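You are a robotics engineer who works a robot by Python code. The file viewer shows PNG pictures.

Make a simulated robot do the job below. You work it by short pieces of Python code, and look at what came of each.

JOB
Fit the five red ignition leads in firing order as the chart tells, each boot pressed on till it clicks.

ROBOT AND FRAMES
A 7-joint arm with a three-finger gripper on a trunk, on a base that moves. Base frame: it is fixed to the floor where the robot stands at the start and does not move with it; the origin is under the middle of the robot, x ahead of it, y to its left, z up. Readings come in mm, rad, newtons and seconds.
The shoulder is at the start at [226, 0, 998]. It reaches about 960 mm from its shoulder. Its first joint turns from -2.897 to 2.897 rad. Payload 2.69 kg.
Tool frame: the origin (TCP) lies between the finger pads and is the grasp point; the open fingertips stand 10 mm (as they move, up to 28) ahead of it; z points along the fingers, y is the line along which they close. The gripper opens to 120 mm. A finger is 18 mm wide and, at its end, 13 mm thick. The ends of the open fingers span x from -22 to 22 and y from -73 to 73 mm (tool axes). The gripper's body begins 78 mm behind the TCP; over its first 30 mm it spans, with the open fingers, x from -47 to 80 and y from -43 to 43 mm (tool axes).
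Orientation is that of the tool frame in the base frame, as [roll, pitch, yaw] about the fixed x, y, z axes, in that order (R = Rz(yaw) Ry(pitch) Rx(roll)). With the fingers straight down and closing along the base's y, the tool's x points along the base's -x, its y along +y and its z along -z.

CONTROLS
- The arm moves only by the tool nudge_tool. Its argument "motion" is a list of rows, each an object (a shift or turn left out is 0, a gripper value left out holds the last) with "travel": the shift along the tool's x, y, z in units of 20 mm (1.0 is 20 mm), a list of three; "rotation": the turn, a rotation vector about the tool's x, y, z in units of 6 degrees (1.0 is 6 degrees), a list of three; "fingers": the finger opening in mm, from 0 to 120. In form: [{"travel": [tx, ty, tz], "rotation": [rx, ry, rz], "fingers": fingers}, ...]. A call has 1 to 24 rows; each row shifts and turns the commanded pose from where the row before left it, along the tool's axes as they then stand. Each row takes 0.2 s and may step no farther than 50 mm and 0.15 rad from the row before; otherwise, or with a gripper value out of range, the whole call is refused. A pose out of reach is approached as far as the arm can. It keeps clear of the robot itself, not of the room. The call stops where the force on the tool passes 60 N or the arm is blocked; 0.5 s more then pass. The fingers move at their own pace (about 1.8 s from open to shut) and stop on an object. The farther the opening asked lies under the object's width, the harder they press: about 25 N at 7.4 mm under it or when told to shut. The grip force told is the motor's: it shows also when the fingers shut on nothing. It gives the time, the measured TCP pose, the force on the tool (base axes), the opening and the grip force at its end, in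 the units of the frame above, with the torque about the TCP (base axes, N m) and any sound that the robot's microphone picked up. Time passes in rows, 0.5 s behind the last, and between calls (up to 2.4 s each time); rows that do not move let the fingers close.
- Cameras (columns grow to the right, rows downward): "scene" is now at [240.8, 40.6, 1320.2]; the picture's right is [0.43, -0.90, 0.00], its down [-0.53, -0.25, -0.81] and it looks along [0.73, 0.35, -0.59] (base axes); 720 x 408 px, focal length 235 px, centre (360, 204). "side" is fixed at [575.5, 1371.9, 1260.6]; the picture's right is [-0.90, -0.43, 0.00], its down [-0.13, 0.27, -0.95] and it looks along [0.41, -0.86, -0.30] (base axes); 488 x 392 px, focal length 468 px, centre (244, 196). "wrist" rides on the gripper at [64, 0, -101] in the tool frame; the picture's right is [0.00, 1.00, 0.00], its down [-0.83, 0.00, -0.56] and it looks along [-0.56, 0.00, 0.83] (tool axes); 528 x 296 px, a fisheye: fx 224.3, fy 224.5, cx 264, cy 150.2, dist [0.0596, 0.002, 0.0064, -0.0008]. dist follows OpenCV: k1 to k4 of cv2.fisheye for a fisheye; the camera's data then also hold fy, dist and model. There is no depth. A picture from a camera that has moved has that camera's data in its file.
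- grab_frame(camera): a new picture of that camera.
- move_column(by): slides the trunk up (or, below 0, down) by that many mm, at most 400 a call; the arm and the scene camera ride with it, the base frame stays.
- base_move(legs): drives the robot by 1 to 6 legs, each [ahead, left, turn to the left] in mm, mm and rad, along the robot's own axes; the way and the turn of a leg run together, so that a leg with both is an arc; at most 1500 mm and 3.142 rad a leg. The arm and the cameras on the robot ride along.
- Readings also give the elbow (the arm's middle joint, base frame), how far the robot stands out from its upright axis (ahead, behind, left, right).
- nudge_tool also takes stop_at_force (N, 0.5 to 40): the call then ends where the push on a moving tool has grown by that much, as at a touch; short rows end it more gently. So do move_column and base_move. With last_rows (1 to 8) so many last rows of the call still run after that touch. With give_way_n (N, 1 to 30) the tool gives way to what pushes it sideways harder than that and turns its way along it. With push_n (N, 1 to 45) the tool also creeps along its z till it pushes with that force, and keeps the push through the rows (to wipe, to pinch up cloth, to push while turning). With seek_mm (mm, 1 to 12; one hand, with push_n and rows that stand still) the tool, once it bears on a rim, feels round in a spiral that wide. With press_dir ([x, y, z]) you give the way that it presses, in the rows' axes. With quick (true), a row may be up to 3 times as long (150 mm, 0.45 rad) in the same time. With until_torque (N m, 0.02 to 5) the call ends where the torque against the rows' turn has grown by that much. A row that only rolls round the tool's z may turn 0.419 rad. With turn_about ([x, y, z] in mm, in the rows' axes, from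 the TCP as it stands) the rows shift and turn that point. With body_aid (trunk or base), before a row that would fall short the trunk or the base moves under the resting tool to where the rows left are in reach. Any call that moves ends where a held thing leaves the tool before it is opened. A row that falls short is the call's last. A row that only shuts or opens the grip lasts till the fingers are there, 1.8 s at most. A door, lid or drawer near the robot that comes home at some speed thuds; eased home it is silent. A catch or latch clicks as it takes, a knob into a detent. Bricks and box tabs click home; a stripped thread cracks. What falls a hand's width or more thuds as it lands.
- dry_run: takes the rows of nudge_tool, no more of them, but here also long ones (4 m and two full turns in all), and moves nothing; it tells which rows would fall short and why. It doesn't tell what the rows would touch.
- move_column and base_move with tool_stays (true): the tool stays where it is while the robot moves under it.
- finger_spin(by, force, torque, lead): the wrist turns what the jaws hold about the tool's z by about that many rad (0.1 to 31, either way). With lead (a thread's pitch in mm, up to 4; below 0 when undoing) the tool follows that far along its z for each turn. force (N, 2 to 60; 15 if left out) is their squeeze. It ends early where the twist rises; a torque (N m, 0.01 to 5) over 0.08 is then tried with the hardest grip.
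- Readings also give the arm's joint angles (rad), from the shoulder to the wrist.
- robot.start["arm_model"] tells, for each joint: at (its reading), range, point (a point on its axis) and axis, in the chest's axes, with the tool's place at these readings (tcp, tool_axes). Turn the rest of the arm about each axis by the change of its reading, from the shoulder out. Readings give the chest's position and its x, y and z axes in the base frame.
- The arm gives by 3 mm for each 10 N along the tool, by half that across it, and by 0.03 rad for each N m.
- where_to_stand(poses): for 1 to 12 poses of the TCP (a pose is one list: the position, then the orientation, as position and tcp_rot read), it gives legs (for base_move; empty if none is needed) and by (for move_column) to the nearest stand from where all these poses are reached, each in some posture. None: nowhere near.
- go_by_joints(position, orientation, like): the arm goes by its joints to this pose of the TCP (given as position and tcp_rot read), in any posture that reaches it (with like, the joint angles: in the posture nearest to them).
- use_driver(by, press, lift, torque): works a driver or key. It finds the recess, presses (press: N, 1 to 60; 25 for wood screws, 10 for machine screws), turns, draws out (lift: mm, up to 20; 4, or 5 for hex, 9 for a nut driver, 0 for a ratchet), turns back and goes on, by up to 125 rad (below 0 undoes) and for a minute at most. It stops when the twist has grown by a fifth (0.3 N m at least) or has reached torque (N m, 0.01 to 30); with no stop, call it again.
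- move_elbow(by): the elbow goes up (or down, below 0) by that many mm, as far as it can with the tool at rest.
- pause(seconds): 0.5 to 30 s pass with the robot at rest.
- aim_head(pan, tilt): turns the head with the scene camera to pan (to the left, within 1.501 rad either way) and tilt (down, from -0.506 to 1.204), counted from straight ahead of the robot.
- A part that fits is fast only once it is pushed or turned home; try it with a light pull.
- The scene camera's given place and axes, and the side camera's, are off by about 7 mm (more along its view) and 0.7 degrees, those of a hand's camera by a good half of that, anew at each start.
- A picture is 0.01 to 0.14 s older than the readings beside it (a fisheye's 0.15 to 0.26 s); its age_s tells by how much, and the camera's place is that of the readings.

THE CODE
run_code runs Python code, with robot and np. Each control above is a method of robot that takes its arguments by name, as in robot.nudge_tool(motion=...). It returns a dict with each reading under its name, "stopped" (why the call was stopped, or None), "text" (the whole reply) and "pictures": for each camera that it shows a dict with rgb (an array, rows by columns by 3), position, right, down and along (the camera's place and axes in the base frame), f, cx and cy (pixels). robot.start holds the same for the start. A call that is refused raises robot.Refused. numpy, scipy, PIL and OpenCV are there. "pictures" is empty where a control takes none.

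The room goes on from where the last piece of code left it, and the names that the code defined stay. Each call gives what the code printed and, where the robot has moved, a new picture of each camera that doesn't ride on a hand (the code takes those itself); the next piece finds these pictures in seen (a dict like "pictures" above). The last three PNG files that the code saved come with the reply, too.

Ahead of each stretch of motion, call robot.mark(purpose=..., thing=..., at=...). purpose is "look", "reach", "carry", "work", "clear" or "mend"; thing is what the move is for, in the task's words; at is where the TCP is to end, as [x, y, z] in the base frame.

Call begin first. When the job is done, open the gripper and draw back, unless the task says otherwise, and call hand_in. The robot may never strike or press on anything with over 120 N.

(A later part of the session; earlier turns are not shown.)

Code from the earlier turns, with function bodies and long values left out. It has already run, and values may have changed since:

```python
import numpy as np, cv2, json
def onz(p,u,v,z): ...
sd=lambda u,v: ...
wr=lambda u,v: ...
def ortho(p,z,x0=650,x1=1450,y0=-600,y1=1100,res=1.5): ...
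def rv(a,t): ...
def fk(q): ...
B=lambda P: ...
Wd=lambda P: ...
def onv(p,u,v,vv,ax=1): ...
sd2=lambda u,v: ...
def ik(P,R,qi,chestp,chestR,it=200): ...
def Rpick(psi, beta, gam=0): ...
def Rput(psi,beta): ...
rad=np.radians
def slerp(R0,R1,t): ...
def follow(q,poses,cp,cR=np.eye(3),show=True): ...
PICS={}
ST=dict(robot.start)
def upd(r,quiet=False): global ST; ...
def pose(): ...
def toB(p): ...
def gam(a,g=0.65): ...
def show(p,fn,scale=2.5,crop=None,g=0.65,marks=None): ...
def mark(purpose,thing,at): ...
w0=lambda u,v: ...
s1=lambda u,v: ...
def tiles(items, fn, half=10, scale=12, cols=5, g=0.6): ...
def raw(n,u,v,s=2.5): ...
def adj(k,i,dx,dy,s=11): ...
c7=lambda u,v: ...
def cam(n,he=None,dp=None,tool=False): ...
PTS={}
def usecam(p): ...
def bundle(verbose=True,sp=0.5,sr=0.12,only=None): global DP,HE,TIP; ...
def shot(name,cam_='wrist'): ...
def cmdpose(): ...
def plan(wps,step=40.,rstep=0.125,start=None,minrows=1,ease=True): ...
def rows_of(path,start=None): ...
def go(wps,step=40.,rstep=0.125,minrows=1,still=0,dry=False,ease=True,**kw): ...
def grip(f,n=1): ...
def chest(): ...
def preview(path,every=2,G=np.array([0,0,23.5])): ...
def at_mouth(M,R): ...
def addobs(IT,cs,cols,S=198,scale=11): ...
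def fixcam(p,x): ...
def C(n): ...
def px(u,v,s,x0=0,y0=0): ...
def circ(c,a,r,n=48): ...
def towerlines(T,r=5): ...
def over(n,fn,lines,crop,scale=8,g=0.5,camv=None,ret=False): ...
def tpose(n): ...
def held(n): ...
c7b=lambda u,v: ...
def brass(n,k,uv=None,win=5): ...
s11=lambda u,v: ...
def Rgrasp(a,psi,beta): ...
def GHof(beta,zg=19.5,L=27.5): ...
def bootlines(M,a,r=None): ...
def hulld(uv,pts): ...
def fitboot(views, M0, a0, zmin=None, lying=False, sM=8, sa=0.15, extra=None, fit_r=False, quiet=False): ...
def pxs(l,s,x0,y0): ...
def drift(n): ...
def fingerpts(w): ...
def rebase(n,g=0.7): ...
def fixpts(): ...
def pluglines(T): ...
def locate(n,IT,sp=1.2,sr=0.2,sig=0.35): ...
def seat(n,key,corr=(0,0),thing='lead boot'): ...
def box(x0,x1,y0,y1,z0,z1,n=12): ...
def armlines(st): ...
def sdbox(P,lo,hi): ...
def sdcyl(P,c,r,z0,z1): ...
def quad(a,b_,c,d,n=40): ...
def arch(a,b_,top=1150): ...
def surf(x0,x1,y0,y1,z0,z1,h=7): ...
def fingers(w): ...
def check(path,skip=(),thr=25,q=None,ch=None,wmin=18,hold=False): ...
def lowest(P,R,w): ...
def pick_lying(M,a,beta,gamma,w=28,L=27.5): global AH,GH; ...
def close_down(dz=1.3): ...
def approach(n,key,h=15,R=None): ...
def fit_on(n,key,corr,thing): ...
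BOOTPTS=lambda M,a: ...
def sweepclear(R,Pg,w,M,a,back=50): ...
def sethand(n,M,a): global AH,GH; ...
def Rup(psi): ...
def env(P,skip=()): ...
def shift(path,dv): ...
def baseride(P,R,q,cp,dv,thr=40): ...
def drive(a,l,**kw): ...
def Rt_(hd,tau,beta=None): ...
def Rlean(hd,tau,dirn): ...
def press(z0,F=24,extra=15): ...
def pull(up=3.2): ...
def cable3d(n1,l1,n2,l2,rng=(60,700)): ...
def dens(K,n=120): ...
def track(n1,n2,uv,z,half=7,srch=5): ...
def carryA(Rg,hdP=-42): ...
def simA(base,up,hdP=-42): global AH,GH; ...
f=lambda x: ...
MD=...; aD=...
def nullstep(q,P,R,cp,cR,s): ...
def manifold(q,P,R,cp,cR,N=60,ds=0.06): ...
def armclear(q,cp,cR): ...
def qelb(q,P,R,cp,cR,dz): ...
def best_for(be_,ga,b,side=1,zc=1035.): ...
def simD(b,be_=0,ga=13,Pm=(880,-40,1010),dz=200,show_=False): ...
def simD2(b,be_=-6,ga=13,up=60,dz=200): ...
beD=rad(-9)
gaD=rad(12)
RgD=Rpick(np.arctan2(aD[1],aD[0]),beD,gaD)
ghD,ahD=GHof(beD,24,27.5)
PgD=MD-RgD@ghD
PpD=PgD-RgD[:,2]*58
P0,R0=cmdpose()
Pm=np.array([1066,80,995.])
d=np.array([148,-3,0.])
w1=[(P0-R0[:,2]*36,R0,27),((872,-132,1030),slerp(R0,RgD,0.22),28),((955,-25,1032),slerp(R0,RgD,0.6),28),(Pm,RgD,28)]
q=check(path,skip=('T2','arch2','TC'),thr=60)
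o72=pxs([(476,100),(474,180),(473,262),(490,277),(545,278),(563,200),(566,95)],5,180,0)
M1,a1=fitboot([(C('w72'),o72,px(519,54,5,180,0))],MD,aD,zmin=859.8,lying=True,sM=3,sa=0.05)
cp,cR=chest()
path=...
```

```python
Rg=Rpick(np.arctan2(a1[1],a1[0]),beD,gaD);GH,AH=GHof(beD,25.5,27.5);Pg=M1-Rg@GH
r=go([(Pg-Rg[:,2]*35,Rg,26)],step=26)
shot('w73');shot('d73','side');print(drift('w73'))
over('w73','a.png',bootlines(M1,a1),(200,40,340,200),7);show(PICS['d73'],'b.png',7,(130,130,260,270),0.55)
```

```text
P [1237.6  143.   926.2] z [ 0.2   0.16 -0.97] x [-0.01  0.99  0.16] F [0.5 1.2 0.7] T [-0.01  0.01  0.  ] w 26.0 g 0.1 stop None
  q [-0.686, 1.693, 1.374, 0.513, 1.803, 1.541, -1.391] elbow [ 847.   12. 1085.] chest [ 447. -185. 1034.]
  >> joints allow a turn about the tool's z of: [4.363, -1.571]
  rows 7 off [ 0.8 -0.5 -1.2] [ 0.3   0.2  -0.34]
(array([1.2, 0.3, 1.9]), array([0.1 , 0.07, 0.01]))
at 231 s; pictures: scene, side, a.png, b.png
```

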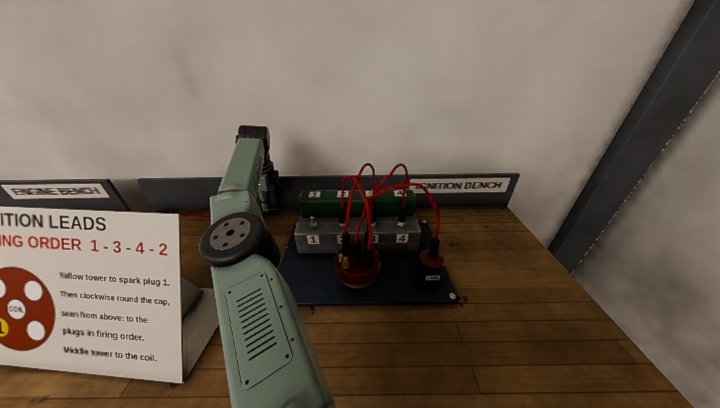

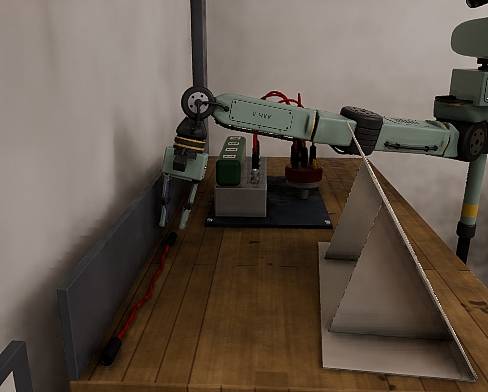

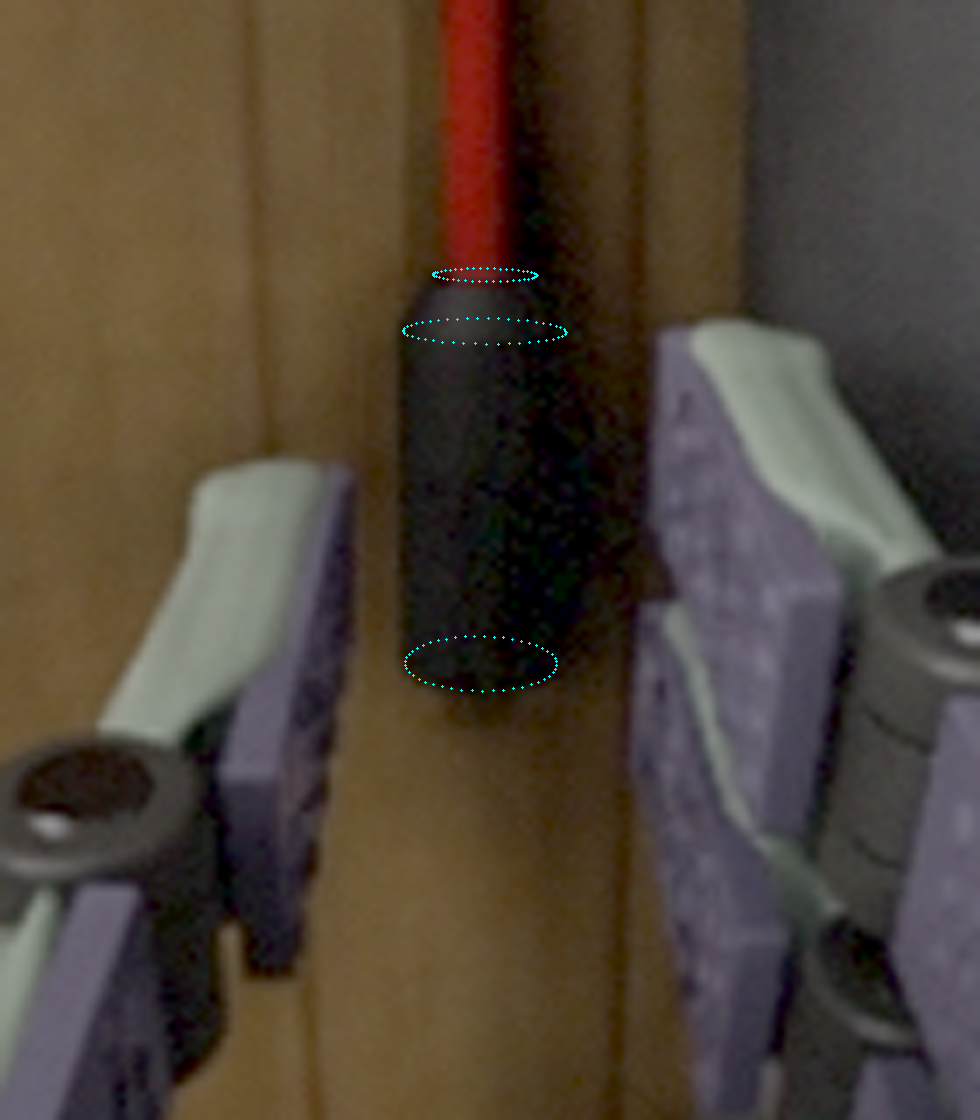

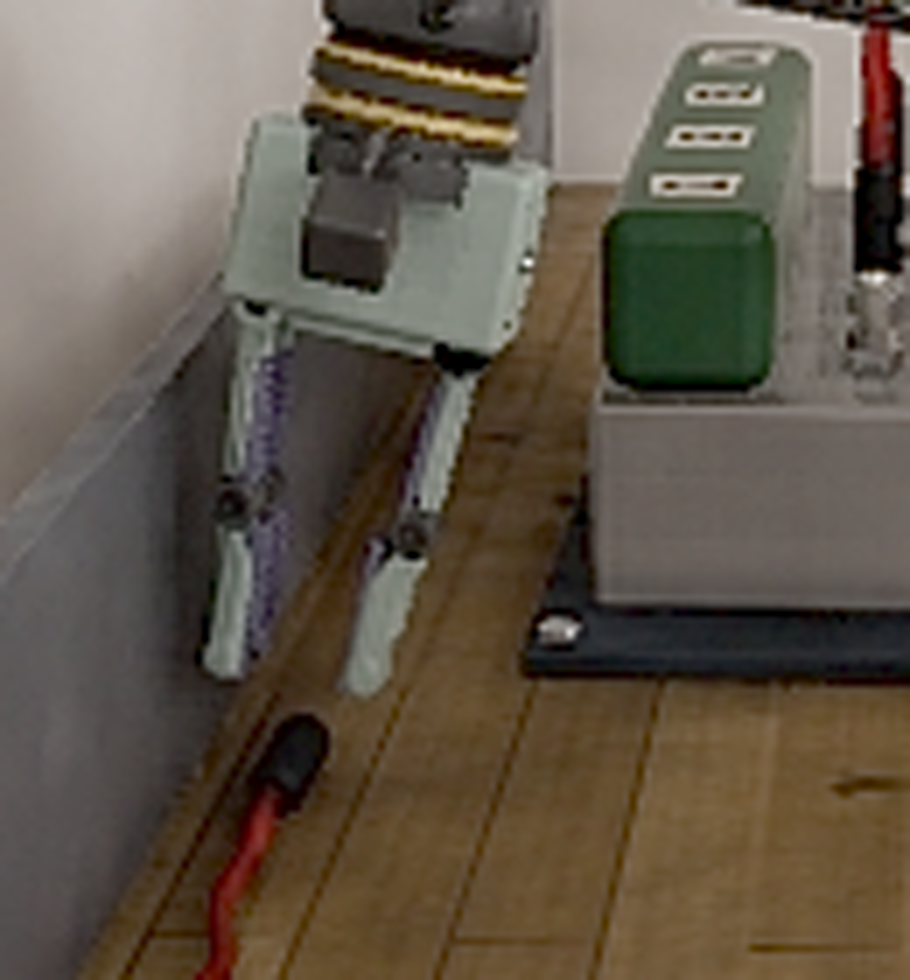

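```python
o73=pxs([(400,335),(401,450),(403,560),(405,660),(440,688),(485,692),(412,305),(548,305)],7,200,40)
M2,a2=fitboot([(C('w73'),o73,px(479,287,7,200,40))],M1,a1,zmin=859.8,lying=True,sM=1.5,sa=0.02)
rebase('w73',0.8)
Pg,Rg=pick_lying(M2,a2,beD,gaD,25)
```

```text
M [1249.1  125.1  868.7] a [-0. -1. -0.] r 8.70 sd [0.27 0.29 0.58 0.01 0.01 0.05] cost 1.4
grasp [1243.76  148.52  893.73] axis depth zg 25.81225060201291
P [1243.   147.   897.7] z [ 0.2   0.15 -0.97] x [-0.03  0.99  0.15] F [ 0.6 -0.1  0.3] T [ 0.    0.   -0.01] w 24.8 g 0.0 stop None
  q [-0.649, 1.66, 1.384, 0.435, 1.808, 1.497, -1.37] elbow [ 856.   -0. 1074.] chest [ 447. -185. 1034.]
  >> joints allow a turn about the tool's z of: [4.363, -1.571]
  rows 5 off [ 0.7 -0.4 -2.8] [-0.33  0.12  0.09]
P [1242.9  147.6  892. ] z [ 0.2   0.15 -0.97] x [-0.03  0.99  0.15] F [-0.6  0.8  2. ] T [-0.    0.04 -0.02] w 24.8 g 0.0 stop stopped in row 8: the force on the tool changed by as much as was asked; the commanded pose now lies on the row's line, as far along as the tool got
  q [-0.649, 1.653, 1.386, 0.433, 1.808, 1.491, -1.368] elbow [ 856.    6. 1070.] chest [ 447. -185. 1034.]
  >> joints allow a turn about the tool's z of: [4.363, -1.571]
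  >> stopped in row 8: the force on the tool changed by as much as was asked; the commanded pose now lies on the row's line, as far along as the tool got
  rows 9 off [-1.6 -1.5  2.1] [-0.33  0.24  0.1 ]
at 235 s; pictures: scene, side
```

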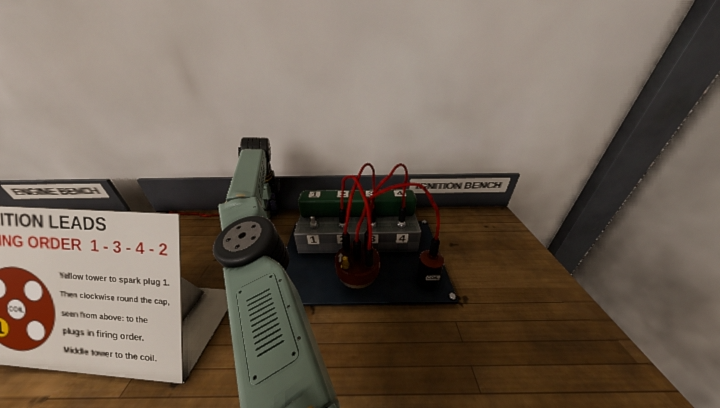

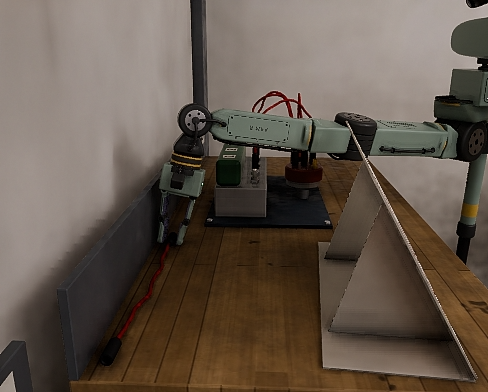

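```python
r=close_down(1.3)
shot('w74');shot('d74','side')
over('w74','a.png',bootlines(M2,a2),(214,70,324,210),8,0.45);show(PICS['d74'],'b.png',12,(140,200,210,270),0.55)
```

```text
P [1243.4  147.4  892. ] z [ 0.2   0.15 -0.97] x [-0.03  0.99  0.15] F [-2.4  0.1  3.3] T [-0.01  0.09  0.  ] w 18.1 g 24.8 stop None
  q [-0.654, 1.651, 1.388, 0.44, 1.81, 1.491, -1.372] elbow [ 855.    4. 1070.] chest [ 447. -185. 1034.]
  >> joints allow a turn about the tool's z of: [4.363, -1.571]
at 236 s; pictures: scene, side, a.png, b.png
```

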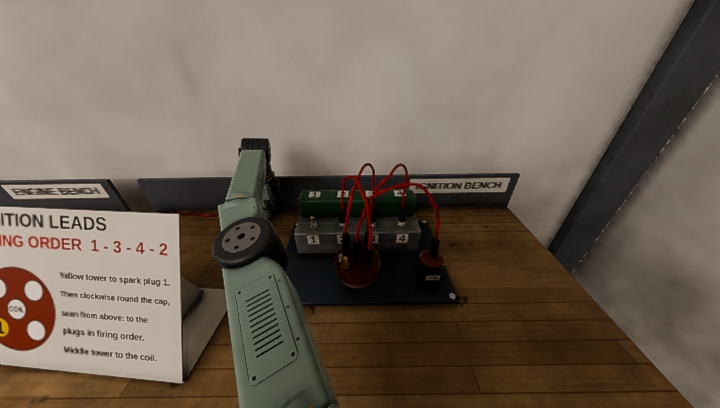

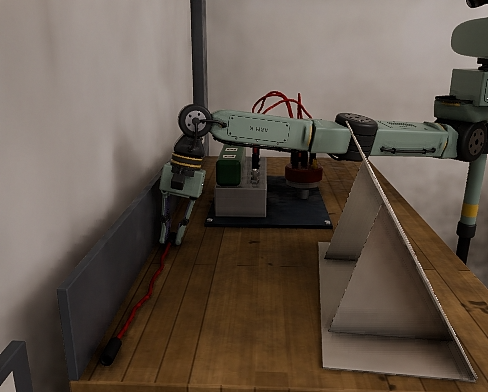

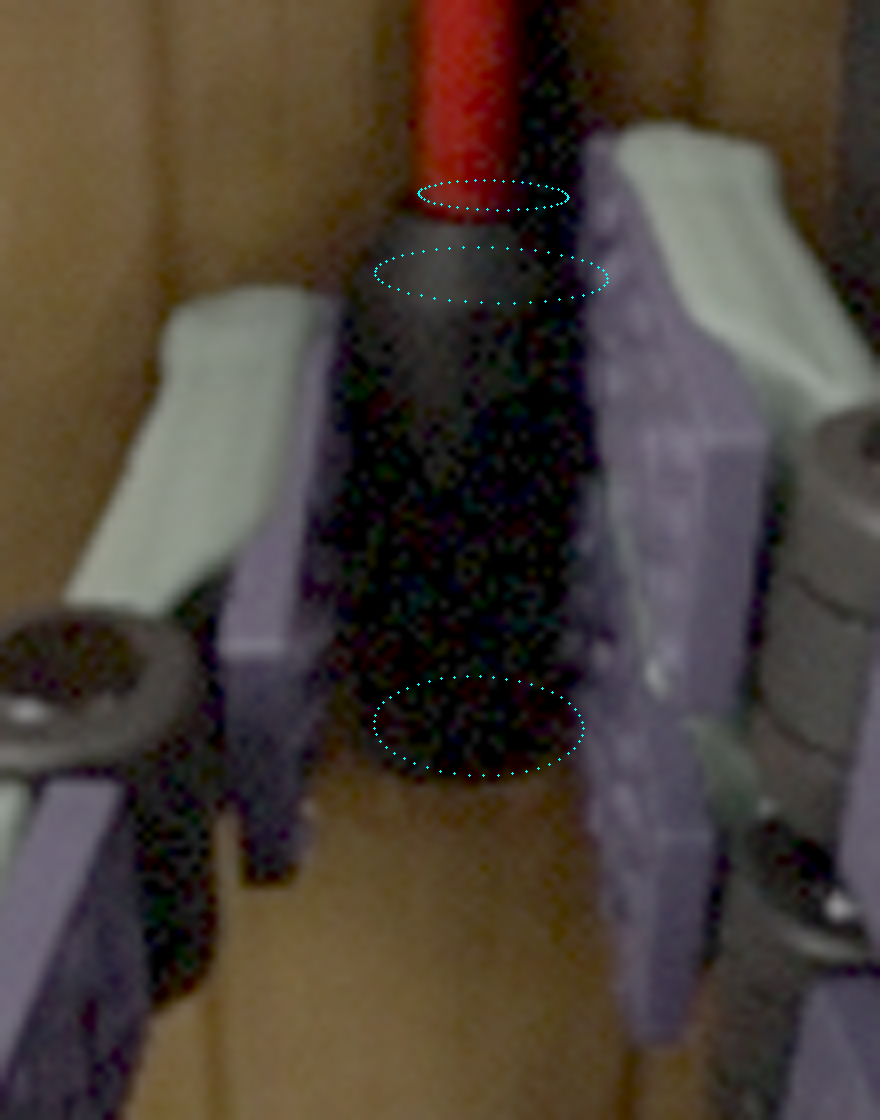

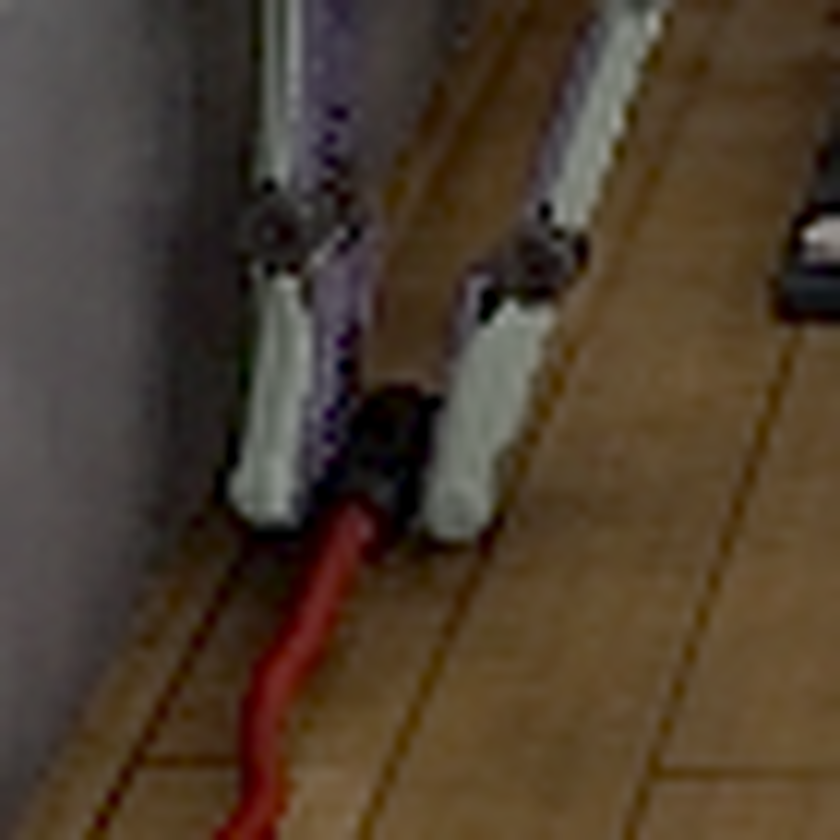

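```python
o74=pxs([(362,745),(395,773),(455,784),(520,772),(350,285),(385,235)],8,214,70)
M3,a3=fitboot([(C('w74'),o74,px(466,222,8,214,70))],M2,a2,zmin=859.8,lying=True,sM=1.5,sa=0.02)
sethand('w74',M3,a3);rebase('w74',0.8)
P0,R0=cmdpose();cp,cR=chest()
Pl=np.array([1208,82,985.]);w0=[(P0-R0[:,2]*30,R0),(Pl,R0)]
q0=check(plan(w0)[1:],thr=50,hold=True)
def simT1(d,hd=-15,pv=False):
    d=np.array(d,float);c2=cp+d;print('--- drive',d,[armclear(q0,cp+d*t,cR)[0] for t in(0.2,0.4,0.6,0.8,1)])
    Ra=Rlean(0,35,95);Rb=Rlean(-10,20,125);Rc_=Rlean(hd,14,140);Rd=Rlean(hd,8,135);Re=Rup(rad(hd));Rm=slerp(R0,Ra,0.5)
    w=[(at_mouth((945,0,990),Rm),Rm),(at_mouth((895,-65,1030),Ra),Ra),(at_mouth((882,-108,1045),Rb),Rb),(at_mouth((900,-130,1040),Rc_),Rc_)]
    w2=[(at_mouth(PTS['T1']+[0,0,30],Rd),Rd),(at_mouth(PTS['T1']+[0,0,15],Re),Re),(at_mouth(PTS['T1']+[0,0,-20],Re),Re)]
    p=plan(w+w2,start=(Pl+d,R0));q=check(p,q=q0,ch=(c2,cR),thr=45,hold=True,skip=('T1',))
    if pv:
        qq=q0
        for i,(P,R,f) in enumerate(p):
            qq,e=ik(P,R,qq,c2,cR);pts=fk(qq)[2]@cR.T+c2
            if i%2==0:print(i,(P+R@GH).round(),'z',R[:,2].round(2),'wr',pts[5].round(),'el',pts[3].round(),qq,'%.2f'%e)
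    return w,w2
simT1((-215,0,0),pv=True);simT1((-260,0,0));simT1((-240,-60,0));
```

```text
M [1247.9  124.   868.1] a [ 0.01 -1.   -0.  ] r 8.70 sd [0.32 0.44 0.77 0.01 0.01 0.05] cost 3.8
GH [-27.7    0.29  21.66] AH [-0.99  0.01 -0.15] beta -8.4 axis at x=-6: [-6.   0.1 24.9]
rows 5 ik err 0.000 qmin [-0.81  1.7   1.33  0.51  1.75  1.55 -1.65] qmax [-0.69  1.75  1.37  0.89  1.8   1.68 -1.41] end elbow [ 815.   46. 1107.] wrist [1161.   47. 1213.]
fing-board 14@0; body-board 23@0; boot-board 27@0; boot-table 35@0; fing-table 36@0; elbow-chart 40@4; fore-chart 41@4; upper-chart 48@4
--- drive [-215.    0.    0.] [(49, 'fore', 'archC'), (76, 'fore', 'archC'), (108, 'fore', 'archC'), (143, 'fore', 'archC'), (174, 'wrist', 'archC')]
rows 24 ik err 1.755 qmin [-1.77  0.17  0.57  0.16  2.3   0.6  -0.3 ] qmax [-0.98  2.16  1.98  2.14  2.86  1.46  3.  ] end elbow [424. -97. 696.] wrist [672. -74. 958.]
boot-cap 5@23; fing-cap 9@23; fore-table 13@23; fing-TC 17@21; cam-chart 18@2; boot-TC 18@21; fing-T2 20@21; fing-archC 23@20; boot-archC 24@21; fing-arch2 25@20; boot-T2 33@21; boot-T3 33@21; fing-T3 37@21; boot-arch2 38@21; boot-arch3 39@21; fing-arch3 42@21
0 [996.  56. 961.] z [ 0.23  0.17 -0.96] wr [ 936.   40. 1212.] el [ 591.   56. 1105.] [-1.11  1.63  1.45  0.16  2.3   1.46  1.06] 0.00
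2 [983.  42. 968.] z [ 0.4   0.24 -0.88] wr [ 880.    7. 1202.] el [ 546.   98. 1098.] [-1.28  1.61  1.44  0.54  2.39  1.35  0.92] 0.00
4 [967.  25. 976.] z [ 0.58  0.3  -0.76] wr [ 818.  -27. 1181.] el [ 503.  127. 1092.] [-1.43  1.59  1.44  0.87  2.54  1.22  0.81] 0.00
6 [951.   7. 986.] z [ 0.74  0.32 -0.59] wr [ 762.  -51. 1152.] el [ 467.  146. 1082.] [-1.54  1.57  1.46  1.12  2.75  1.11  0.72] 0.00
8 [935. -12. 997.] z [ 0.86  0.3  -0.4 ] wr [ 713.  -67. 1118.] el [ 416.  111. 1222.] [-1.67  2.01  1.76  1.33  2.86  0.7   0.24] 0.10
10 [ 919.  -29. 1009.] z [ 0.95  0.25 -0.19] wr [ 660.  -91. 1084.] el [ 397.  128. 1202.] [-1.74  1.95  1.74  1.53  2.86  0.82  0.08] 0.57
12 [ 904.  -48. 1021.] z [0.98 0.18 0.02] wr [ 597. -129. 1046.] el [ 401.   85. 1263.] [-1.7   2.16  1.89  1.76  2.86  1.02 -0.29] 1.04
14 [ 892.  -71. 1033.] z [0.97 0.07 0.21] wr [ 537. -156. 1022.] el [ 410.   84. 1261.] [-1.67  2.16  1.94  1.94  2.86  1.26 -0.27] 1.37
16 [ 884.  -94. 1043.] z [ 0.94 -0.03  0.35] wr [ 489. -171. 1014.] el [ 417.   83. 1260.] [-1.64  2.16  1.98  2.08  2.86  1.41 -0.11] 1.60
18 [ 894. -125. 1042.] z [ 0.91 -0.2   0.37] wr [ 470. -167. 1023.] el [ 383.   89. 1263.] [-1.77  2.16  1.88  2.14  2.86  1.32  0.16] 1.75
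20 [ 923. -141. 1009.] z [ 0.95 -0.25  0.18] wr [673. -74. 990.] el [452. -97. 704.] [-1.    0.22  0.59  1.48  2.86  0.66  2.95] 0.14
22 [ 922. -141.  973.] z [ 0.96 -0.26  0.15] wr [672. -74. 964.] el [430. -99. 697.] [-1.14  0.17  0.74  1.46  2.86  0.62  3.  ] 0.12
--- drive [-260.    0.    0.] [(54, 'fore', 'archC'), (89, 'fore', 'archC'), (130, 'fore', 'archC'), (168, 'wrist', 'archC'), (210, 'wrist', 'archC')]
rows 24 ik err 1.759 qmin [-1.56  1.58  1.45  0.14  2.3   0.61 -0.36] qmax [-1.1   2.16  2.16  2.    2.86  1.46  1.06] end elbow [ 432.   60. 1256.] wrist [ 521. -171.  992.]
cam-chart 0@1; boot-cap 5@23; fing-cap 9@23; fing-TC 17@21; boot-TC 18@21; fing-T2 20@21; fing-archC 23@20; boot-archC 24@21; fing-arch2 25@20; boot-T2 33@21; boot-T3 33@21; fing-T3 37@21; boot-arch2 38@21; boot-arch3 39@21; fing-arch3 42@21; body-chart 43@0; flange-chart 44@0
--- drive [-240.  -60.    0.] [(51, 'fore', 'archC'), (85, 'fore', 'archC'), (125, 'fore', 'archC'), (168, 'fore', 'archC'), (213, 'fore', 'archC')]
rows 24 ik err 0.634 qmin [-1.8   0.17 -0.56  0.15  2.3   0.39  0.46] qmax [-0.12  1.87  1.75  1.47  2.86  1.46  3.  ] end elbow [396. -80. 725.] wrist [673. -74. 957.]
boot-cap 5@23; fing-cap 9@23; fing-TC 17@21; boot-TC 18@21; fing-T2 20@21; fore-table 21@23; fing-archC 23@20; boot-archC 24@21; fing-arch2 25@20; boot-T2 33@21; boot-T3 33@21; fing-T3 37@21; boot-arch2 38@21; boot-arch3 39@21; fing-arch3 42@21
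at 236 s; pictures: none, as the robot has not moved
```

```python
qL=q0.copy();q0=np.array(robot.start['arm_model']['at'])
p_,R_,pts_,_=fk(np.array(ST['joint angles']));print('model',(cR@p_+cp).round(1),'reading',pose()[0].round(1))
def simT1(d,hd=-15,pv=False,dz=0):
    d=np.array(d,float);c2=cp+d;print('--- drive',d,[armclear(qL,cp+d*t,cR)[0] for t in(0.2,0.4,0.6,0.8,1)])
    Ra=Rlean(0,35,95);Rb=Rlean(-10,20,125);Rc_=Rlean(hd,14,140);Rd=Rlean(hd,8,135);Re=Rup(rad(hd));Rm=slerp(R0,Ra,0.5)
    w=[(at_mouth((945,-20,990),Rm),Rm),(at_mouth((895,-70,1030),Ra),Ra),(at_mouth((882,-108,1045),Rb),Rb),(at_mouth((900,-130,1040),Rc_),Rc_)]
    w2=[(at_mouth(PTS['T1']+[0,0,30],Rd),Rd),(at_mouth(PTS['T1']+[0,0,15],Re),Re),(at_mouth(PTS['T1']+[0,0,-20],Re),Re)]
    p=plan(w+w2,start=(Pl+d,R0));q=check(p,q=qL,ch=(c2,cR),thr=45,hold=True,skip=('T1',))
    if pv:
        qq=qL
        for i,(P,R,f) in enumerate(p):
            qq,e=ik(P,R,qq,c2,cR);pts=fk(qq)[2]@cR.T+c2
            if i%2==0:print(i,(P+R@GH).round(),'z',R[:,2].round(2),'wr',pts[5].round(),'el',pts[3].round(),qq,'%.2f'%e)
    return w,w2
simT1((-215,0,0),pv=True);simT1((-260,0,0));simT1((-240,-60,0));
```

```text
model [1241.1  148.8  891. ] reading [1243.4  147.4  892. ]
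--- drive [-215.    0.    0.] [(42, 'fore', 'chart'), (46, 'fore', 'chart'), (51, 'fore', 'chart'), (57, 'fore', 'chart'), (64, 'fore', 'chart')]
rows 24 ik err 0.177 qmin [-1.44  0.2   0.18  0.98  1.76  0.67 -2.17] qmax [-0.5   1.74  1.45  2.41  2.86  1.66  0.36] end elbow [ 432. -124.  692.] wrist [673. -74. 957.]
boot-cap 5@23; fing-cap 9@23; fore-table 10@23; fing-TC 17@21; boot-TC 18@21; fing-T2 20@21; fing-archC 23@20; boot-archC 24@21; fing-arch2 25@20; cam-chart 26@2; boot-T2 33@21; boot-T3 33@21; fing-T3 37@21; boot-arch2 38@21; boot-arch3 39@21; fing-arch3 42@21
0 [996.  54. 961.] z [ 0.23  0.17 -0.96] wr [ 936.   39. 1212.] el [ 591.   56. 1105.] [-0.85  1.74  1.32  0.98  1.76  1.66 -1.69] 0.00
2 [983.  32. 968.] z [ 0.4   0.24 -0.88] wr [ 880.   -3. 1202.] el [ 548.   96. 1099.] [-1.02  1.73  1.31  1.37  1.85  1.55 -1.85] 0.00
4 [967.   9. 976.] z [ 0.58  0.3  -0.76] wr [ 818.  -43. 1181.] el [ 509.  123. 1094.] [-1.15  1.71  1.32  1.7   2.01  1.44 -1.97] 0.00
6 [951. -13. 986.] z [ 0.74  0.32 -0.59] wr [ 762.  -71. 1152.] el [ 477.  141. 1086.] [-1.25  1.69  1.34  1.96  2.22  1.34 -2.06] 0.00
8 [935. -30. 997.] z [ 0.86  0.3  -0.4 ] wr [ 713.  -86. 1118.] el [ 447.  155. 1072.] [-1.35  1.66  1.38  2.15  2.48  1.25 -2.12] 0.00
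10 [ 919.  -44. 1009.] z [ 0.95  0.25 -0.19] wr [ 674.  -88. 1077.] el [ 418.  165. 1045.] [-1.43  1.59  1.45  2.3   2.8   1.16 -2.17] 0.00
12 [ 904.  -57. 1021.] z [0.98 0.18 0.02] wr [ 646.  -85. 1037.] el [458. -31. 732.] [-1.01  0.51  0.76  2.39  2.86  1.14 -1.  ] 0.18
14 [ 892.  -75. 1033.] z [0.97 0.07 0.21] wr [ 636.  -79. 1001.] el [ 447. -127.  696.] [-0.53  0.27  0.2   2.41  2.83  0.89 -0.48] 0.00
16 [ 884.  -95. 1043.] z [ 0.94 -0.03  0.35] wr [634. -78. 977.] el [ 425. -135.  688.] [-0.59  0.2   0.25  2.4   2.63  0.7  -0.14] 0.00
18 [ 894. -125. 1042.] z [ 0.91 -0.2   0.37] wr [651. -69. 973.] el [ 431. -124.  692.] [-0.66  0.23  0.32  2.34  2.34  0.69  0.24] 0.00
20 [ 923. -141. 1009.] z [ 0.95 -0.25  0.18] wr [674. -75. 990.] el [ 456. -109.  703.] [-0.64  0.32  0.35  2.29  2.44  0.88  0.24] 0.00
22 [ 922. -141.  973.] z [ 0.96 -0.26  0.15] wr [673. -74. 963.] el [ 436. -121.  694.] [-0.66  0.25  0.37  2.28  2.41  0.87  0.34] 0.00
--- drive [-260.    0.    0.] [(43, 'fore', 'chart'), (47, 'fore', 'chart'), (54, 'fore', 'chart'), (63, 'fore', 'chart'), (69, 'wrist', 'chart')]
rows 24 ik err 0.226 qmin [-1.36  0.28 -0.08  0.96  1.76  0.65 -2.17] qmax [-0.22  1.75  1.47  2.27  2.86  1.66  0.42] end elbow [ 422. -132.  703.] wrist [673. -74. 957.]
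cam-chart 2@1; boot-cap 5@23; fing-cap 9@23; fore-table 14@23; fing-TC 17@21; boot-TC 18@21; fing-T2 20@21; fing-archC 23@20; boot-archC 24@21; fing-arch2 25@20; boot-T2 33@21; boot-T3 33@21; fing-T3 37@21; boot-arch2 38@21; boot-arch3 39@21; fing-arch3 42@21; body-chart 44@0
--- drive [-240.  -60.    0.] [(54, 'fore', 'chart'), (69, 'fore', 'chart'), (85, 'fore', 'chart'), (102, 'fore', 'chart'), (113, 'wrist', 'arch2')]
rows 24 ik err 0.015 qmin [-1.53  0.58  0.93  0.96  1.76  0.26 -2.01] qmax [-0.85  1.75  1.42  2.26  2.86  1.66 -0.54] end elbow [358.  44. 824.] wrist [673. -74. 957.]
boot-cap 5@23; fing-cap 9@23; fing-TC 17@21; boot-TC 18@21; fing-T2 20@21; fing-archC 23@20; boot-archC 24@21; fing-arch2 25@20; boot-T2 33@21; boot-T3 33@21; fing-T3 37@21; boot-arch2 38@21; boot-arch3 39@21; fore-table 41@23; fing-arch3 42@21
at 236 s; pictures: none, as the robot has not moved
```

```python
def simT1(d,hd=-18,pv=False,dz=0):
    d=np.array(d,float);c2=cp+d;print('--- drive',d,[armclear(qL,cp+d*t,cR)[0] for t in(0.2,0.4,0.6,0.8,1)])
    for t in(0.3,0.6,1):check([(Pl+d*t,R0,18)],q=qL,ch=(cp+d*t,cR),thr=35,hold=True)
    Rm=Rlean(35,72,60);Ra=Rlean(0,45,68);Rb=Rlean(-15,24,105);Rc_=Rlean(hd,14,140);Rd=Rlean(hd,8,135);Re=Rup(rad(hd))
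    w=[(at_mouth((935,-25,985),Rm),Rm),(at_mouth((893,-70,1020),Ra),Ra),(at_mouth((882,-105,1045),Rb),Rb),(at_mouth((895,-128,1045),Rc_),Rc_)]
    w2=[(at_mouth(PTS['T1']+[0,0,30],Rd),Rd),(at_mouth(PTS['T1']+[0,0,15],Re),Re),(at_mouth(PTS['T1']+[0,0,-20],Re),Re)]
    p=plan(w+w2,start=(Pl+d,R0));q=check(p,q=qL,ch=(c2,cR),thr=45,hold=True,skip=('T1',))
    if pv:
        qq=qL
        for i,(P,R,f) in enumerate(p):
            qq,e=ik(P,R,qq,c2,cR);pts=fk(qq)[2]@cR.T+c2
            if i%2==0:print(i,(P+R@GH).round(),'z',R[:,2].round(2),'wr',pts[5].round(),'el',pts[3].round(),qq,'%.2f'%e)
    return w,w2
simT1((-235,-45,0),pv=True);simT1((-215,-20,0));
```

```text
--- drive [-235.  -45.    0.] [(51, 'fore', 'chart'), (63, 'fore', 'chart'), (76, 'fore', 'chart'), (90, 'fore', 'chart'), (104, 'fore', 'chart')]
rows 1 ik err 0.000 qmin [-0.81  1.75  1.33  0.89  1.75  1.68 -1.65] qmax [-0.81  1.75  1.33  0.89  1.75  1.68 -1.65] end elbow [ 744.   32. 1107.] wrist [1090.   33. 1213.]

rows 1 ik err 0.000 qmin [-0.81  1.75  1.33  0.89  1.75  1.68 -1.65] qmax [-0.81  1.75  1.33  0.89  1.75  1.68 -1.65] end elbow [ 674.   19. 1107.] wrist [1020.   20. 1213.]
boot-block 28@0; fing-cover 32@0; fing-block 34@0
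rows 1 ik err 0.000 qmin [-0.81  1.75  1.33  0.89  1.75  1.68 -1.65] qmax [-0.81  1.75  1.33  0.89  1.75  1.68 -1.65] end elbow [ 580.    1. 1107.] wrist [ 926.    2. 1213.]

rows 26 ik err 0.000 qmin [-1.6   0.83  1.21  0.93  1.75  0.19 -1.64] qmax [-0.83  1.75  1.5   2.29  2.86  1.67 -0.79] end elbow [360.  80. 856.] wrist [677. -61. 957.]
boot-cap 5@25; fing-cap 9@25; fing-TC 18@23; boot-TC 18@23; fing-T2 20@23; boot-archC 24@23; fing-archC 24@22; fing-arch2 25@22; boot-T2 33@23; boot-T3 33@23; fing-T3 36@23; boot-arch2 38@23; boot-arch3 39@24; fing-arch3 42@23; cam-chart 43@0; fore-table 44@25
0 [976.  11. 961.] z [ 0.21  0.15 -0.96] wr [ 921.   -1. 1213.] el [ 576.    6. 1106.] [-0.83  1.75  1.33  0.93  1.75  1.67 -1.64] 0.00
2 [964.   0. 968.] z [ 0.3   0.17 -0.94] wr [ 891.  -16. 1215.] el [ 550.   32. 1104.] [-0.93  1.74  1.3   1.14  1.76  1.62 -1.57] 0.00
4 [949. -13. 977.] z [ 0.43  0.17 -0.89] wr [ 847.  -31. 1213.] el [ 516.   60. 1097.] [-1.06  1.72  1.27  1.39  1.79  1.53 -1.48] 0.00
6 [933. -27. 986.] z [ 0.59  0.15 -0.79] wr [ 792.  -43. 1202.] el [ 476.   87. 1083.] [-1.19  1.68  1.24  1.64  1.87  1.39 -1.44] 0.00
8 [919. -40. 996.] z [ 0.76  0.1  -0.64] wr [ 734.  -45. 1176.] el [ 431.  110. 1052.] [-1.33  1.59  1.21  1.88  2.    1.23 -1.47] 0.00
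10 [ 907.  -53. 1006.] z [ 0.89  0.04 -0.45] wr [ 685.  -44. 1138.] el [ 391.  121. 1007.] [-1.44  1.46  1.21  2.06  2.19  1.05 -1.51] 0.00
12 [ 896.  -66. 1017.] z [ 0.97  0.   -0.23] wr [ 650.  -47. 1095.] el [362. 118. 952.] [-1.53  1.31  1.25  2.2   2.43  0.89 -1.52] 0.00
14 [ 889.  -78. 1027.] z [ 1.   -0.02 -0.01] wr [ 633.  -56. 1053.] el [347. 102. 898.] [-1.57  1.16  1.3   2.28  2.71  0.74 -1.48] 0.00
16 [ 884.  -90. 1038.] z [ 0.98 -0.06  0.19] wr [ 629.  -58. 1012.] el [344.  61. 823.] [-1.58  0.92  1.31  2.29  2.86  0.56 -1.25] 0.00
18 [ 882. -107. 1045.] z [ 0.92 -0.17  0.34] wr [638. -52. 981.] el [340.  43. 799.] [-1.6   0.84  1.35  2.24  2.86  0.3  -1.02] 0.00
20 [ 894. -127. 1045.] z [ 0.89 -0.26  0.36] wr [656. -53. 977.] el [351.  54. 815.] [-1.56  0.9   1.37  2.19  2.86  0.19 -0.83] 0.00
22 [ 923. -141. 1009.] z [ 0.94 -0.3   0.18] wr [677. -62. 989.] el [370.  85. 868.] [-1.5   1.08  1.42  2.15  2.81  0.3  -0.83] 0.00
24 [ 922. -141.  973.] z [ 0.94 -0.31  0.15] wr [677. -61. 963.] el [361.  82. 860.] [-1.53  1.06  1.49  2.14  2.83  0.27 -0.8 ] 0.00
--- drive [-215.  -20.    0.] [(46, 'fore', 'chart'), (53, 'fore', 'chart'), (61, 'fore', 'chart'), (70, 'fore', 'chart'), (80, 'fore', 'chart')]
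rows 1 ik err 0.000 qmin [-0.81  1.75  1.33  0.89  1.75  1.68 -1.65] qmax [-0.81  1.75  1.33  0.89  1.75  1.68 -1.65] end elbow [ 750.   40. 1107.] wrist [1096.   41. 1213.]

rows 1 ik err 0.000 qmin [-0.81  1.75  1.33  0.89  1.75  1.68 -1.65] qmax [-0.81  1.75  1.33  0.89  1.75  1.68 -1.65] end elbow [ 686.   34. 1107.] wrist [1032.   35. 1213.]

rows 1 ik err 0.000 qmin [-0.81  1.75  1.33  0.89  1.75  1.68 -1.65] qmax [-0.81  1.75  1.33  0.89  1.75  1.68 -1.65] end elbow [ 600.   26. 1107.] wrist [ 946.   27. 1213.]

rows 26 ik err 0.000 qmin [-1.62  0.75  1.2   0.94  1.75  0.27 -1.65] qmax [-0.84  1.75  1.51  2.38  2.86  1.68 -0.73] end elbow [373.  92. 833.] wrist [677. -61. 957.]
boot-cap 5@25; fing-cap 9@25; fing-TC 18@23; boot-TC 18@23; fing-T2 20@23; boot-archC 24@23; fing-archC 24@22; fing-arch2 25@22; boot-T2 33@23; boot-T3 33@23; fing-T3 36@23; boot-arch2 38@23; boot-arch3 39@24; fore-table 40@25; fing-arch3 42@23
at 236 s; pictures: none, as the robot has not moved
```

```python
def simT1(d,Pl,hd=-18,pv=False):
    d=np.array(d,float);c2=cp+d
    w0=[(P0-R0[:,2]*30,R0),(Pl,R0)];print('--- drive',d,Pl);qL=check(plan(w0)[1:],thr=45,hold=True)
    print([armclear(qL,cp+d*t,cR)[0] for t in(0.2,0.4,0.6,0.8,1)])
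    for t in(0.4,0.7,1):check([(Pl+d*t,R0,18)],q=qL,ch=(cp+d*t,cR),thr=45,hold=True)
    Rm=Rlean(35,72,60);Ra=Rlean(0,45,68);Rb=Rlean(-15,24,105);Rc_=Rlean(hd,14,140);Rd=Rlean(hd,8,135);Re=Rup(rad(hd))
    w=[(at_mouth((930,-72,1022),Rm),Rm),(at_mouth((893,-90,1032),Ra),Ra),(at_mouth((882,-110,1045),Rb),Rb),(at_mouth((895,-128,1045),Rc_),Rc_)]
    w2=[(at_mouth(PTS['T1']+[0,0,30],Rd),Rd),(at_mouth(PTS['T1']+[0,0,15],Re),Re),(at_mouth(PTS['T1']+[0,0,-20],Re),Re)]
    p=plan(w+w2,start=(Pl+d,R0));q=check(p,q=qL,ch=(c2,cR),thr=45,hold=True,skip=('T1',))
    if pv:
        qq=qL
        for i,(P,R,f) in enumerate(p):
            qq,e=ik(P,R,qq,c2,cR);pts=fk(qq)[2]@cR.T+c2
            if i%2==0:print(i,(P+R@GH).round(),'z',R[:,2].round(2),'wr',pts[5].round(),'el',pts[3].round(),qq,'%.2f'%e)
    return w0,w,w2
simT1((-240,-125,0),np.array([1205,88,1040.]),pv=True);simT1((-240,-100,0),np.array([1205,85,1020.]),hd=-22);
```

```text
--- drive [-240. -125.    0.] [1205.   88. 1040.]
rows 6 ik err 0.000 qmin [-0.76  1.7   1.31  0.5   1.73  1.55 -1.57] qmax [-0.68  1.84  1.37  0.74  1.8   1.74 -1.4 ] end elbow [ 821.   25. 1138.] wrist [1158.   53. 1268.]
fing-board 13@0; body-board 23@0; boot-board 27@0; boot-table 36@0; fing-table 37@0
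[(89, 'fore', 'chart'), (116, 'fore', 'chart'), (115, 'fore', 'arch2'), (108, 'wrist', 'arch2'), (111, 'wrist', 'arch2')]
rows 1 ik err 0.000 qmin [-0.76  1.84  1.31  0.74  1.73  1.74 -1.57] qmax [-0.76  1.84  1.31  0.74  1.73  1.74 -1.57] end elbow [ 725.  -25. 1138.] wrist [1062.    3. 1268.]
boot-cover 10@0; fing-cover 17@0
rows 1 ik err 0.000 qmin [-0.76  1.84  1.31  0.74  1.73  1.74 -1.57] qmax [-0.76  1.84  1.31  0.74  1.73  1.74 -1.57] end elbow [ 653.  -62. 1138.] wrist [ 990.  -35. 1268.]
fing-P1 42@0; boot-P1 44@0
rows 1 ik err 0.000 qmin [-0.76  1.84  1.31  0.74  1.73  1.74 -1.57] qmax [-0.76  1.84  1.31  0.74  1.73  1.74 -1.57] end elbow [ 581. -100. 1138.] wrist [ 918.  -72. 1268.]

rows 26 ik err 0.000 qmin [-1.68  0.97  1.15  0.79  1.73 -0.02 -1.56] qmax [-0.78  1.83  1.54  2.16  2.79  1.73 -0.89] end elbow [329.  27. 908.] wrist [677. -61. 957.]
boot-cap 5@25; fing-cap 9@25; fing-TC 18@23; boot-TC 18@23; fing-T2 20@23; boot-archC 24@23; fing-archC 24@22; fing-arch2 25@22; boot-T2 33@23; boot-T3 33@23; fing-T3 36@23; boot-arch2 38@23; boot-arch3 39@24; fing-arch3 42@23
0 [ 968.  -62. 1015.] z [ 0.21  0.15 -0.96] wr [ 913.  -74. 1268.] el [ 577.  -93. 1137.] [-0.78  1.83  1.3   0.79  1.73  1.73 -1.56] 0.00
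2 [ 957.  -65. 1018.] z [ 0.3   0.17 -0.94] wr [ 884.  -82. 1265.] el [ 549.  -60. 1131.] [-0.9   1.81  1.27  1.02  1.73  1.67 -1.48] 0.00
4 [ 942.  -68. 1020.] z [ 0.43  0.17 -0.89] wr [ 840.  -87. 1257.] el [ 512.  -25. 1119.] [-1.05  1.78  1.23  1.27  1.75  1.56 -1.39] 0.00
6 [ 928.  -73. 1022.] z [ 0.59  0.15 -0.79] wr [ 787.  -88. 1238.] el [ 468.    7. 1098.] [-1.2   1.71  1.19  1.53  1.81  1.42 -1.33] 0.00
8 [ 916.  -77. 1024.] z [ 0.76  0.1  -0.64] wr [ 731.  -82. 1204.] el [ 419.   32. 1059.] [-1.35  1.6   1.15  1.77  1.92  1.23 -1.33] 0.00
10 [ 905.  -83. 1027.] z [ 0.89  0.04 -0.45] wr [ 683.  -74. 1159.] el [ 377.   43. 1006.] [-1.47  1.45  1.15  1.95  2.07  1.03 -1.33] 0.00
12 [ 896.  -88. 1031.] z [ 0.97  0.   -0.23] wr [ 650.  -70. 1109.] el [345.  38. 947.] [-1.56  1.29  1.18  2.08  2.26  0.83 -1.3 ] 0.00
14 [ 889.  -94. 1035.] z [ 1.   -0.02 -0.01] wr [ 633.  -71. 1061.] el [326.  22. 893.] [-1.62  1.13  1.23  2.15  2.47  0.64 -1.23] 0.00
16 [ 884. -100. 1041.] z [ 0.98 -0.06  0.19] wr [ 629.  -69. 1014.] el [315.  -1. 847.] [-1.66  1.    1.29  2.15  2.62  0.4  -1.11] 0.00
18 [ 882. -111. 1045.] z [ 0.92 -0.17  0.34] wr [638. -56. 981.] el [308.  -3. 844.] [-1.68  0.99  1.37  2.09  2.69  0.11 -1.  ] 0.00
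20 [ 894. -127. 1045.] z [ 0.89 -0.26  0.36] wr [656. -53. 977.] el [318.   8. 863.] [-1.65  1.06  1.4   2.04  2.78 -0.02 -0.9 ] 0.00
22 [ 923. -141. 1009.] z [ 0.94 -0.3   0.18] wr [677. -62. 989.] el [335.  31. 920.] [-1.6   1.24  1.47  2.    2.76  0.06 -0.92] 0.00
24 [ 922. -141.  973.] z [ 0.94 -0.31  0.15] wr [677. -61. 963.] el [330.  29. 912.] [-1.61  1.22  1.53  1.99  2.78  0.04 -0.89] 0.00
--- drive [-240. -100.    0.] [1205.   85. 1020.]
rows 6 ik err 0.000 qmin [-0.79  1.7   1.31  0.49  1.74  1.55 -1.61] qmax [-0.68  1.8   1.37  0.82  1.8   1.72 -1.4 ] end elbow [ 817.   36. 1126.] wrist [1158.   50. 1248.]
fing-board 13@0; body-board 20@0; boot-board 26@0; boot-table 32@0; fing-table 33@0
[(74, 'fore', 'chart'), (97, 'fore', 'chart'), (115, 'fore', 'arch2'), (104, 'wrist', 'arch2'), (108, 'wrist', 'arch2')]
rows 1 ik err 0.000 qmin [-0.79  1.8   1.31  0.82  1.74  1.72 -1.61] qmax [-0.79  1.8   1.31  0.82  1.74  1.72 -1.61] end elbow [ 721.   -4. 1126.] wrist [1062.   10. 1248.]
boot-cover 17@0; fing-cover 21@0
rows 1 ik err 0.000 qmin [-0.79  1.8   1.31  0.82  1.74  1.72 -1.61] qmax [-0.79  1.8   1.31  0.82  1.74  1.72 -1.61] end elbow [ 649.  -34. 1126.] wrist [ 990.  -20. 1248.]
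fing-P1 41@0; boot-block 43@0; boot-P1 44@0
rows 1 ik err 0.000 qmin [-0.79  1.8   1.31  0.82  1.74  1.72 -1.61] qmax [-0.79  1.8   1.31  0.82  1.74  1.72 -1.61] end elbow [ 577.  -64. 1126.] wrist [ 918.  -50. 1248.]

rows 26 ik err 0.000 qmin [-1.66  0.95  1.16  0.86  1.73 -0.06 -1.6 ] qmax [-0.81  1.8   1.56  2.21  2.86  1.71 -0.99] end elbow [337.  55. 918.] wrist [683. -44. 957.]
boot-cap 5@25; fing-cap 10@25; boot-TC 18@23; fing-TC 19@23; fing-T2 20@23; boot-archC 24@23; fing-archC 25@22; fing-arch2 25@22; boot-T2 33@23; boot-T3 33@23; fing-T3 35@23; boot-arch2 38@23; boot-arch3 39@23; fing-arch3 40@23
at 236 s; pictures: none, as the robot has not moved
```

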